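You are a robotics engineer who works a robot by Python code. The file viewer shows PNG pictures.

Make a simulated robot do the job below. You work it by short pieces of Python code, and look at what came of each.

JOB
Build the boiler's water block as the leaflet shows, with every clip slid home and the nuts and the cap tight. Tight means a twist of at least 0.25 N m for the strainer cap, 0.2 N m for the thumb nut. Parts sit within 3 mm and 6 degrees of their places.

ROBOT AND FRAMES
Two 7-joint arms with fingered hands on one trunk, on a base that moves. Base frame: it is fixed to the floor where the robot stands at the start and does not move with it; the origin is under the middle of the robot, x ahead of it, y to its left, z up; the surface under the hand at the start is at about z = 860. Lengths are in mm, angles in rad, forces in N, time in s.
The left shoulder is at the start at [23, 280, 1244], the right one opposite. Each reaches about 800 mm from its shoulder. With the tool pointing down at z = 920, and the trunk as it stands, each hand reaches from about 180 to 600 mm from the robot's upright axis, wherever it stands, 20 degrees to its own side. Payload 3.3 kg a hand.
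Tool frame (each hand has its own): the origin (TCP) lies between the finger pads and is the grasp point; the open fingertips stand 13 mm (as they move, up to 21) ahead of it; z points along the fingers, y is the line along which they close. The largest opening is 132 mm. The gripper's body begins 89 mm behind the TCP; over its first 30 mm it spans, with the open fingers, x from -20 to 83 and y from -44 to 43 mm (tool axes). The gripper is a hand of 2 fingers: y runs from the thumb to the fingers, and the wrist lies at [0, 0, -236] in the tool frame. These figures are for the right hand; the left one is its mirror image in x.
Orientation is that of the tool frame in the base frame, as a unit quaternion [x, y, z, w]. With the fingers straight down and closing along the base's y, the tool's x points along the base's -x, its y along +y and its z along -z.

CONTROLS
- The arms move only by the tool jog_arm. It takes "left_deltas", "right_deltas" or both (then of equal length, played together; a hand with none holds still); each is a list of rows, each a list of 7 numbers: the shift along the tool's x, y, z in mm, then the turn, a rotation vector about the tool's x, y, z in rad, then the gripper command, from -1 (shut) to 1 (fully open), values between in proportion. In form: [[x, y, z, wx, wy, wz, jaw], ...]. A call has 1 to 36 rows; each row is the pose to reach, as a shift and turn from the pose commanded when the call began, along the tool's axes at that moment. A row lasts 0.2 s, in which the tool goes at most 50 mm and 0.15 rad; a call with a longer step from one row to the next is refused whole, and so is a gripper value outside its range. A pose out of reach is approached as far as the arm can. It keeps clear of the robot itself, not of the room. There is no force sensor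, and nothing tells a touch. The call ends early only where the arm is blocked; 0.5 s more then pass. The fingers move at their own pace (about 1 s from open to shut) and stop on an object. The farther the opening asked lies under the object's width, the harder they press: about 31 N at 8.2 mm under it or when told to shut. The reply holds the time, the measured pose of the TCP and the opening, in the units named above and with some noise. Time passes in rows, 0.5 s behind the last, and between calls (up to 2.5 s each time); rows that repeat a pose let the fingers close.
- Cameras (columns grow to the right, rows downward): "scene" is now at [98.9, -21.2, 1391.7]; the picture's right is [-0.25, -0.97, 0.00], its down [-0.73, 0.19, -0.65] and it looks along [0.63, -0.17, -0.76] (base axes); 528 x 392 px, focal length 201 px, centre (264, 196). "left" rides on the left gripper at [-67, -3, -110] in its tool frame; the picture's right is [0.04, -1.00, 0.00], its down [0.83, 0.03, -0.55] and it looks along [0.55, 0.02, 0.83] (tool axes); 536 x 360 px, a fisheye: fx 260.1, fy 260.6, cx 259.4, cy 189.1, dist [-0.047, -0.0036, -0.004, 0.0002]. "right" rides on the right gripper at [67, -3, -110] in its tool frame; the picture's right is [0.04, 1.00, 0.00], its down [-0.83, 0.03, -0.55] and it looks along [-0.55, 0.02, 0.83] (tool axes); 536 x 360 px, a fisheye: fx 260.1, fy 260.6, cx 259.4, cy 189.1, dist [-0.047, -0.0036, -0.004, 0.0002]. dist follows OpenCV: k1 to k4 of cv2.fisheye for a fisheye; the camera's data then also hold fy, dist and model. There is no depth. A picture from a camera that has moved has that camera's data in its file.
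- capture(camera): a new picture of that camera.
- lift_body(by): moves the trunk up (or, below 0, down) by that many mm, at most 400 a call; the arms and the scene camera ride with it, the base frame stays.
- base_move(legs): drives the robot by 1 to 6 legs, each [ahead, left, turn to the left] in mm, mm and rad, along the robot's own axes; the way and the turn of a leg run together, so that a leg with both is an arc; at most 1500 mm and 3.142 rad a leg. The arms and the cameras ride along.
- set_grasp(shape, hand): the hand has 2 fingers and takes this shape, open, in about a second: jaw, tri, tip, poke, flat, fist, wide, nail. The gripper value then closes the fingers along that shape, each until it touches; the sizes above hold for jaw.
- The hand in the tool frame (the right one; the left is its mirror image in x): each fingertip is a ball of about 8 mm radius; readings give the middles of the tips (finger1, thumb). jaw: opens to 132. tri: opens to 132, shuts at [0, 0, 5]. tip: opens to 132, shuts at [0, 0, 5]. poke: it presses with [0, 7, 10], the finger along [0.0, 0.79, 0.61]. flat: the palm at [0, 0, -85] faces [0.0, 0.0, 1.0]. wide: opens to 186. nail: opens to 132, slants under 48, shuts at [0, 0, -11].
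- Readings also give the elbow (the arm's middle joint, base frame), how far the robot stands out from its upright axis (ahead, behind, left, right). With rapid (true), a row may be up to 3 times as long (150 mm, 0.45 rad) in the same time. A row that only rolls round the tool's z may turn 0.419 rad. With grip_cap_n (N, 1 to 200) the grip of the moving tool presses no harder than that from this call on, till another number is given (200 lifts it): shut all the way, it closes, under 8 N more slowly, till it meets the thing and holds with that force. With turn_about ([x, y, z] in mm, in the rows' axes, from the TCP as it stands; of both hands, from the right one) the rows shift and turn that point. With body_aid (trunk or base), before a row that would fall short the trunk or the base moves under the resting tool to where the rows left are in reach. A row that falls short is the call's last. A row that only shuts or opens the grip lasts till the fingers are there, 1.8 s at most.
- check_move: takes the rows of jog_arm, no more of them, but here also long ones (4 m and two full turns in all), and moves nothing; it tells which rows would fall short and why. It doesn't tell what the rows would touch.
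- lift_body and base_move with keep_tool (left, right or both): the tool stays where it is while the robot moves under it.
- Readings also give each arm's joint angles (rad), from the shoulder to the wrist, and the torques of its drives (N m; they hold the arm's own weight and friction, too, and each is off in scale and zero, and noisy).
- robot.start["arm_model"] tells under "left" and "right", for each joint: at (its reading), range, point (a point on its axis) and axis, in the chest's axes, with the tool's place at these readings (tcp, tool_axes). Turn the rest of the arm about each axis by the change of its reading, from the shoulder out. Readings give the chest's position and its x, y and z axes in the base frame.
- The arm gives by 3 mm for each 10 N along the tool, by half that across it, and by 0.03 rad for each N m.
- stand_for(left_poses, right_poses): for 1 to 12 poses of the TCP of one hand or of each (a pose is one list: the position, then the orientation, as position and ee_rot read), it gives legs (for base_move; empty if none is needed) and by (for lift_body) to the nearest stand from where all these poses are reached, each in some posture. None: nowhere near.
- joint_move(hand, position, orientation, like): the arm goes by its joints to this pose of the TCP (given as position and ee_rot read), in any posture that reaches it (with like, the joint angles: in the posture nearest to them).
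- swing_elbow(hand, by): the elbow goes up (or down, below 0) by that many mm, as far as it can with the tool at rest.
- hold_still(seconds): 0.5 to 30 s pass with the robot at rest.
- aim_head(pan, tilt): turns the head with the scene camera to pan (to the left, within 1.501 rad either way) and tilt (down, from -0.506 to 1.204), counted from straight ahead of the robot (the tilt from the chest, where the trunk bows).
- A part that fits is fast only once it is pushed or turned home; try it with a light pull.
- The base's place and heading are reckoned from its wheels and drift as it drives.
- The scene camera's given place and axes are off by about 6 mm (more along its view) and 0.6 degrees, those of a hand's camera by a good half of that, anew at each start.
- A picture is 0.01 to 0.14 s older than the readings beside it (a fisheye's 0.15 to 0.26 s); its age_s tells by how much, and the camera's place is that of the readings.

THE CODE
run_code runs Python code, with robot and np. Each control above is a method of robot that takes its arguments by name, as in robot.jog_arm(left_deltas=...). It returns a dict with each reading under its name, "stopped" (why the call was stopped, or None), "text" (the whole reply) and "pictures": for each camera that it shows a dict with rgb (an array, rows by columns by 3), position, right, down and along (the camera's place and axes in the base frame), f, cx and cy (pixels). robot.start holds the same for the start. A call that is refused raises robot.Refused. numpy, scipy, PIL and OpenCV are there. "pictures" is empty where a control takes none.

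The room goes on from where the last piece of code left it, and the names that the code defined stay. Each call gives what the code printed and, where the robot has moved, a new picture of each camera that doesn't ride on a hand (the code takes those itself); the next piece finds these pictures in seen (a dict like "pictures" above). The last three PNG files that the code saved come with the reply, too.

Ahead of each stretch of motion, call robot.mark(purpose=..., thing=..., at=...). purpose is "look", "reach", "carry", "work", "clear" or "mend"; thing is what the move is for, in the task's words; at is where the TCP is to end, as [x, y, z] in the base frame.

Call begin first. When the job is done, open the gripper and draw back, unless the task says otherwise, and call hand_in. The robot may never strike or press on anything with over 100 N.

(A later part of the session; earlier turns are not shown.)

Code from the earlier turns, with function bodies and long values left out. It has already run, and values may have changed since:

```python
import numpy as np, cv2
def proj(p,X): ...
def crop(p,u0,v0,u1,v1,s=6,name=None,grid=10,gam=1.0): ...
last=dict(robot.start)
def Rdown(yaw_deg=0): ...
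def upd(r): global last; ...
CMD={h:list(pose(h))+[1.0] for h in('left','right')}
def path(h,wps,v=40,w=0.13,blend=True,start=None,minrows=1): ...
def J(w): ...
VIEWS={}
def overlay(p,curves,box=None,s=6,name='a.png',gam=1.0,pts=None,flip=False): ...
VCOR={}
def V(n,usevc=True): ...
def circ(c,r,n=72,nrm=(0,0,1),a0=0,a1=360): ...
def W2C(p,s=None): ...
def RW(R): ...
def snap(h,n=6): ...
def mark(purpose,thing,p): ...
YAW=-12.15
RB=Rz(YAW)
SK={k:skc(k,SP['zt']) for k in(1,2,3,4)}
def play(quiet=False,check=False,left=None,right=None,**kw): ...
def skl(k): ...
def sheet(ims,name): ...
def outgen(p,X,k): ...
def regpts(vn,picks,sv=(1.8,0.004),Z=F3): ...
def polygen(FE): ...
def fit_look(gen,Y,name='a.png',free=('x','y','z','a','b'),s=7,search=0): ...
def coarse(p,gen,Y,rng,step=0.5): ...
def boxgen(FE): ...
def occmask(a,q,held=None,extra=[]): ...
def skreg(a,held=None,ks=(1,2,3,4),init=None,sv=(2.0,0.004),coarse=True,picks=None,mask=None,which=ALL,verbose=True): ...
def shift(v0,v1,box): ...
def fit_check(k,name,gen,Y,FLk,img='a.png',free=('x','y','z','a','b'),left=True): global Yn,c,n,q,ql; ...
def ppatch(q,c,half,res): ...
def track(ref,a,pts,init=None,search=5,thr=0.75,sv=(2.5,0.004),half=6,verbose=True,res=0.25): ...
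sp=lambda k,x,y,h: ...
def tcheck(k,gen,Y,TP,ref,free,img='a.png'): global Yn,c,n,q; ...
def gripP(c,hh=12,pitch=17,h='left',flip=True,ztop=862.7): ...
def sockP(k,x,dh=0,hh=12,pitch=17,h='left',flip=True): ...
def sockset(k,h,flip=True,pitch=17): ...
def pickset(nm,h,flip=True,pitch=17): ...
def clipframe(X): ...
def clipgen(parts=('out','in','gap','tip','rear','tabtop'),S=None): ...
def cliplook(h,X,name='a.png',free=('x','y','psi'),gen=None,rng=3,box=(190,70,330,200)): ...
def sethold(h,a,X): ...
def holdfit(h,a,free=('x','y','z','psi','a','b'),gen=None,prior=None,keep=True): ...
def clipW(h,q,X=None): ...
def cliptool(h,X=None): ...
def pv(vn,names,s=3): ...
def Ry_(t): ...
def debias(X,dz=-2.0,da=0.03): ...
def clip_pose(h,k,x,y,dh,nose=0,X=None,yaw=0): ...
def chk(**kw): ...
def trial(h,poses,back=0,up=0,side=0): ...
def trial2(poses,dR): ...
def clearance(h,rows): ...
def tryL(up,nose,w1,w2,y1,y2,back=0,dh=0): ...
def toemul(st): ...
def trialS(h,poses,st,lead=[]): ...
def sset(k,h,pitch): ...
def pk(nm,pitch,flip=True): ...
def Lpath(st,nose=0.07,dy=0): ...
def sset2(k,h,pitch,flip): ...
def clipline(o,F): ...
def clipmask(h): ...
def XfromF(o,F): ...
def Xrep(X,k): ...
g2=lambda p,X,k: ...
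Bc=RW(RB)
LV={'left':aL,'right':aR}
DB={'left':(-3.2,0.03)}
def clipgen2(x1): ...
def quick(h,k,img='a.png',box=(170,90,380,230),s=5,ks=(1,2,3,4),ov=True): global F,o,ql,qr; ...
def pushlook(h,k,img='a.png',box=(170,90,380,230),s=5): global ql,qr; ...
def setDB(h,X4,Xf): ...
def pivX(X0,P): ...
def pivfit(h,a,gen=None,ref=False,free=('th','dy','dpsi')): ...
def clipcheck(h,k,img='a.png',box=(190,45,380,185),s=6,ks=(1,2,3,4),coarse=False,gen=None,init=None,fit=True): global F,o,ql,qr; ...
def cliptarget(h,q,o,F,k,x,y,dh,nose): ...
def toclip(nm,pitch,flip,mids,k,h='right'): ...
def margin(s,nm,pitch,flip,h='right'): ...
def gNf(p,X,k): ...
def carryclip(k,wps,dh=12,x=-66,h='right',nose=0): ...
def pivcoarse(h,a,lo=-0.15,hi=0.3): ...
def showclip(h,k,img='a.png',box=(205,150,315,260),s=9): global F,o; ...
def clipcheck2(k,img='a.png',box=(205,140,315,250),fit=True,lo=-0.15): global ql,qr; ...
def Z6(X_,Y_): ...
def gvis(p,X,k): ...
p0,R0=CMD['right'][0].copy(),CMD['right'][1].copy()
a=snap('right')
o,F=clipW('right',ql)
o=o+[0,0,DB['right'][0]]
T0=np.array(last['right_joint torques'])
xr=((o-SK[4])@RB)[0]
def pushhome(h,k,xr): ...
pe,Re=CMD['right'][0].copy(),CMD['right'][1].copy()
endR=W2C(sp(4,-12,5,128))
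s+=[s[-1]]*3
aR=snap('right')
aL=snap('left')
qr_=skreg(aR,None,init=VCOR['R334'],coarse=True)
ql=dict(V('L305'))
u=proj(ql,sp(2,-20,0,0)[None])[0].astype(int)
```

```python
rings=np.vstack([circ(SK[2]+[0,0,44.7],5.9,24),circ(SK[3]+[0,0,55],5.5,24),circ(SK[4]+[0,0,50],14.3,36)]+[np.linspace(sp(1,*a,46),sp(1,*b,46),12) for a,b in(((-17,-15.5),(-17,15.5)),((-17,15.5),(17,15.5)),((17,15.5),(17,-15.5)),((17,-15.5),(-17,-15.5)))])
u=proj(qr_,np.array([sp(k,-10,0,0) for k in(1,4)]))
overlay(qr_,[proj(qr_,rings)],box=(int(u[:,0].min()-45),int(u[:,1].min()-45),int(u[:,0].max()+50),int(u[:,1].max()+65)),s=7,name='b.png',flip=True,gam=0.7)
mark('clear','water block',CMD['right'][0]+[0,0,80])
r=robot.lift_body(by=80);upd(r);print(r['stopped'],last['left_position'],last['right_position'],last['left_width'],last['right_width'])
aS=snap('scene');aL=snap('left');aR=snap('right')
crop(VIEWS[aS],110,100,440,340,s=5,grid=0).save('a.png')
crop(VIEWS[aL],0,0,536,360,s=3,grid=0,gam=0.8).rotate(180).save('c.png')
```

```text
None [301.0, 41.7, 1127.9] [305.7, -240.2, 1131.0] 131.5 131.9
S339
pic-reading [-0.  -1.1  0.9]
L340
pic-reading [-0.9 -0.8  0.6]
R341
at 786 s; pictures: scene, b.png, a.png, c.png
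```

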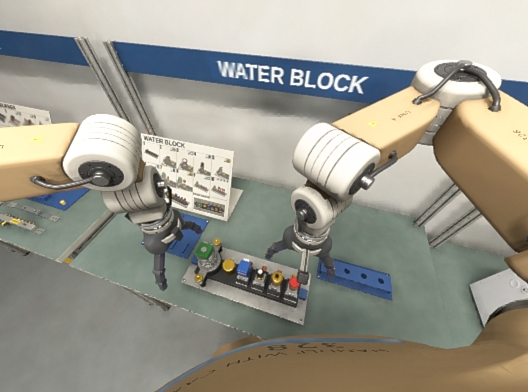

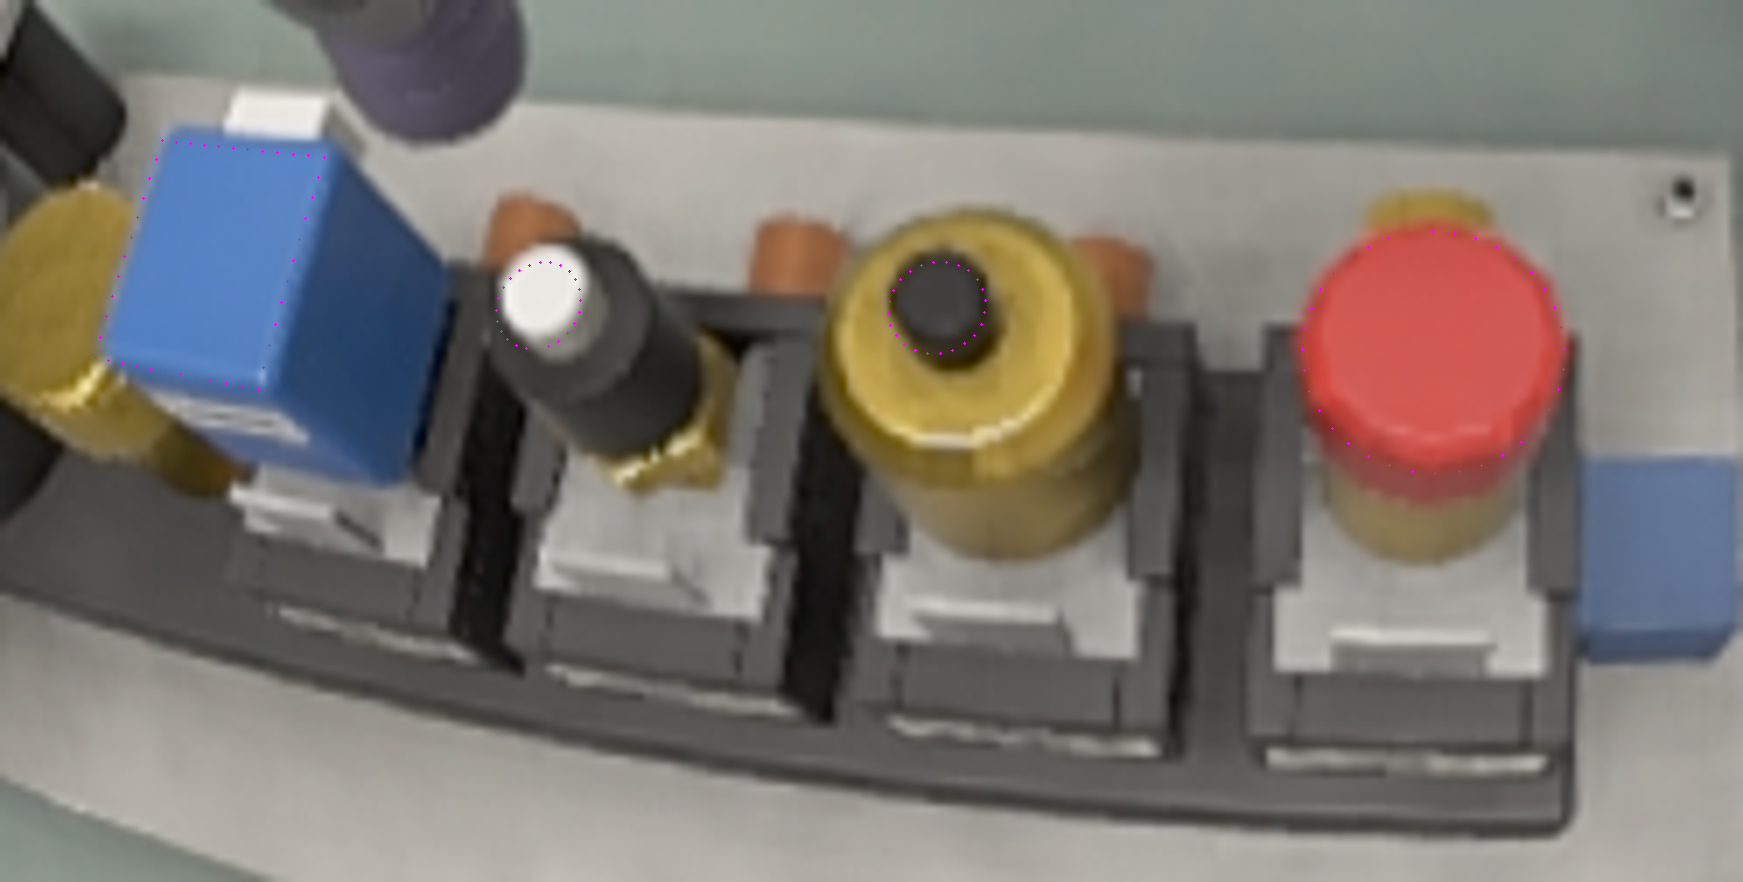

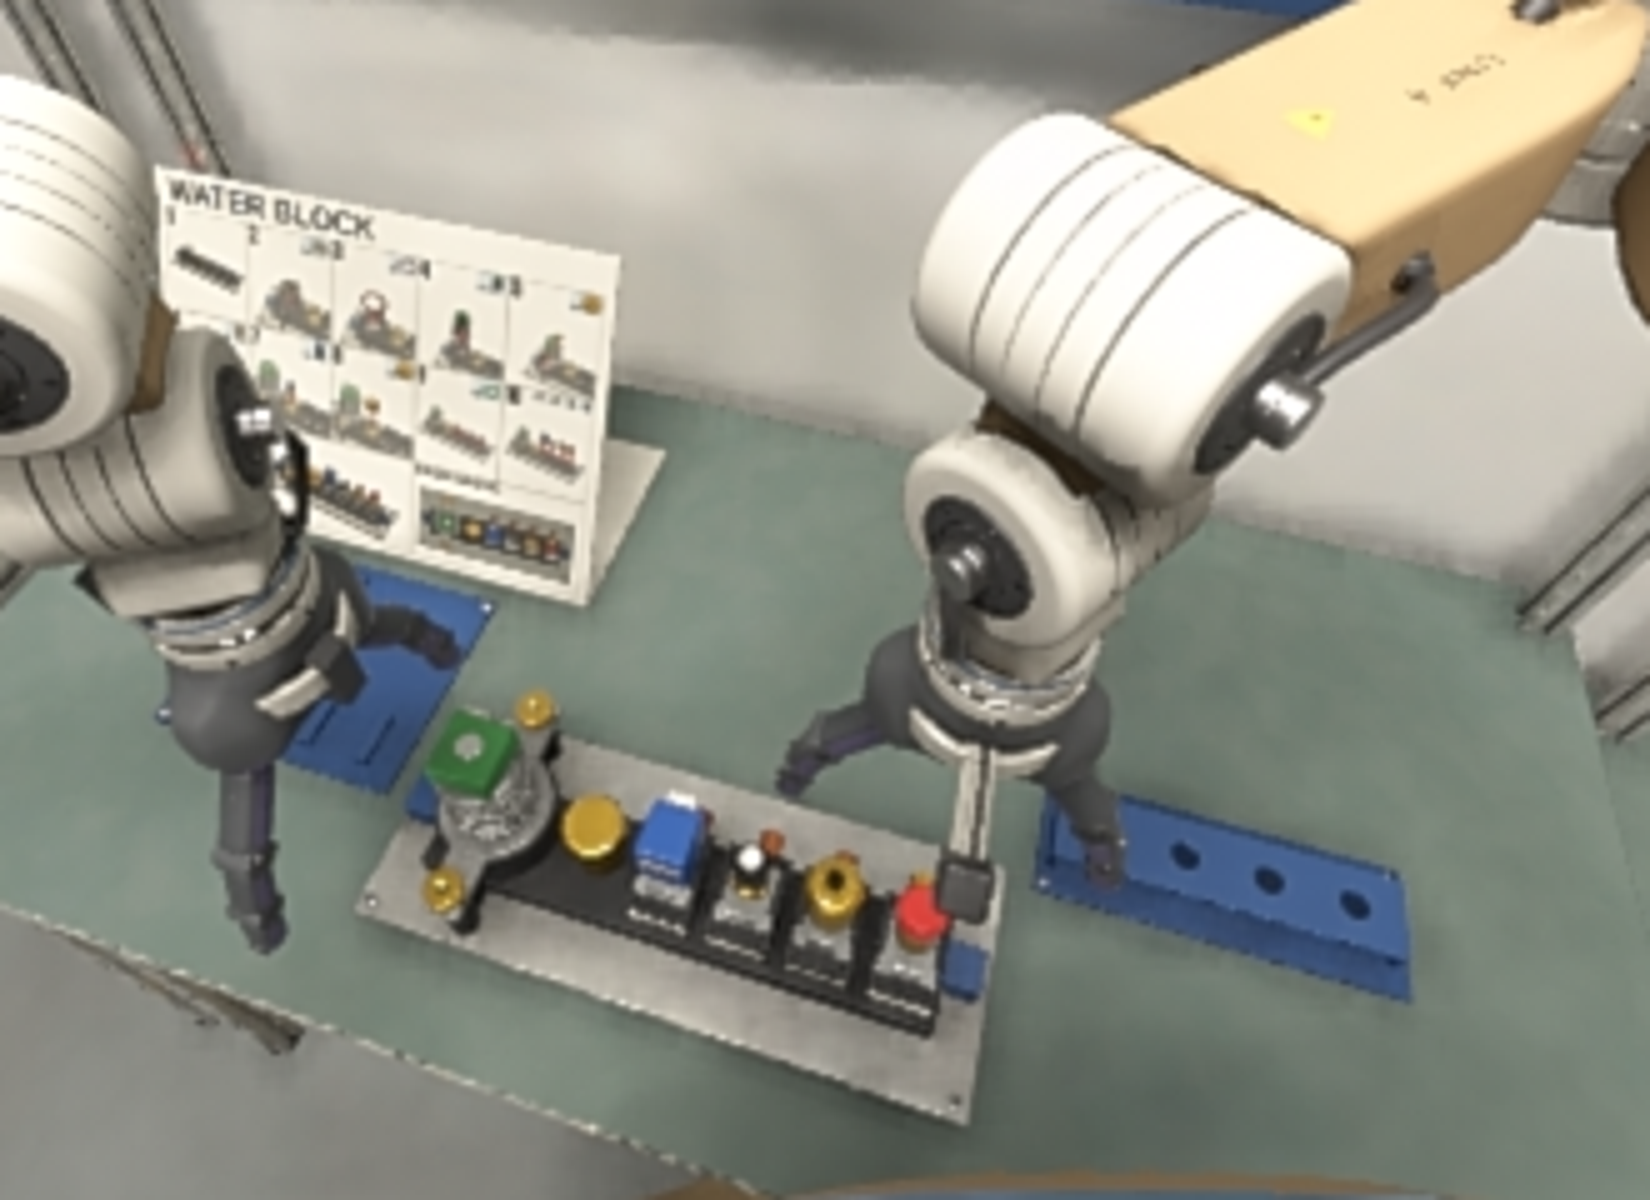

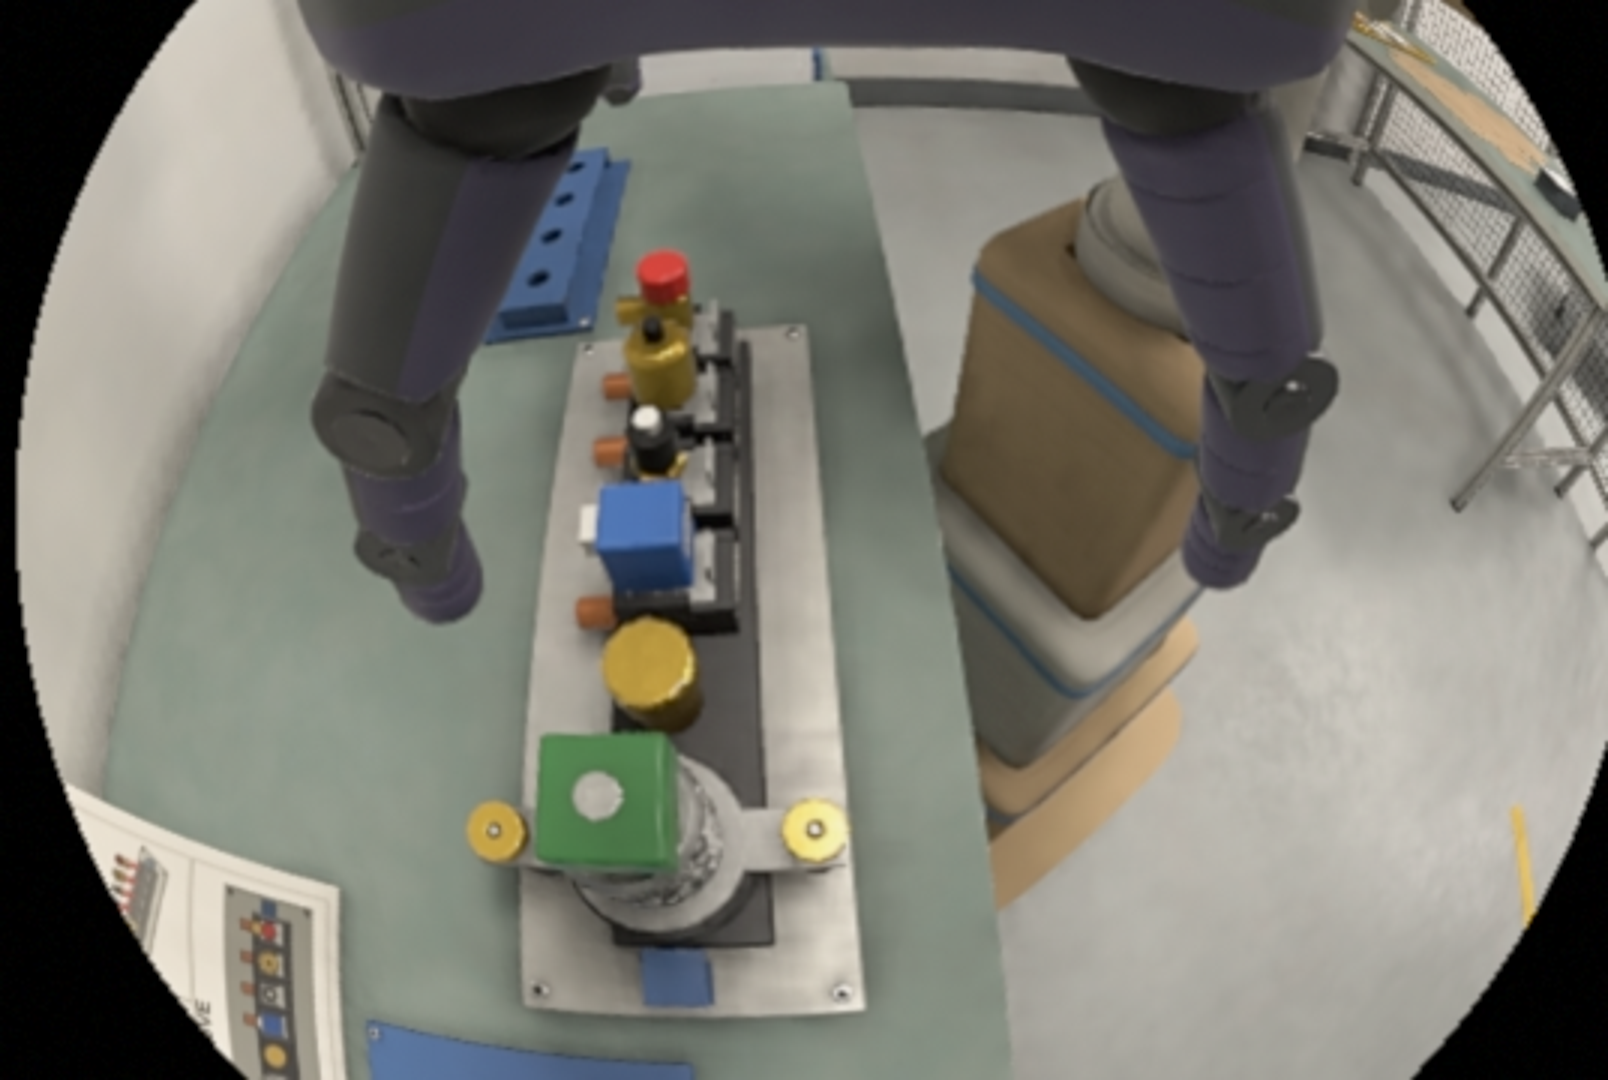

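Request:
hand_in()

```text
Handed in.
```

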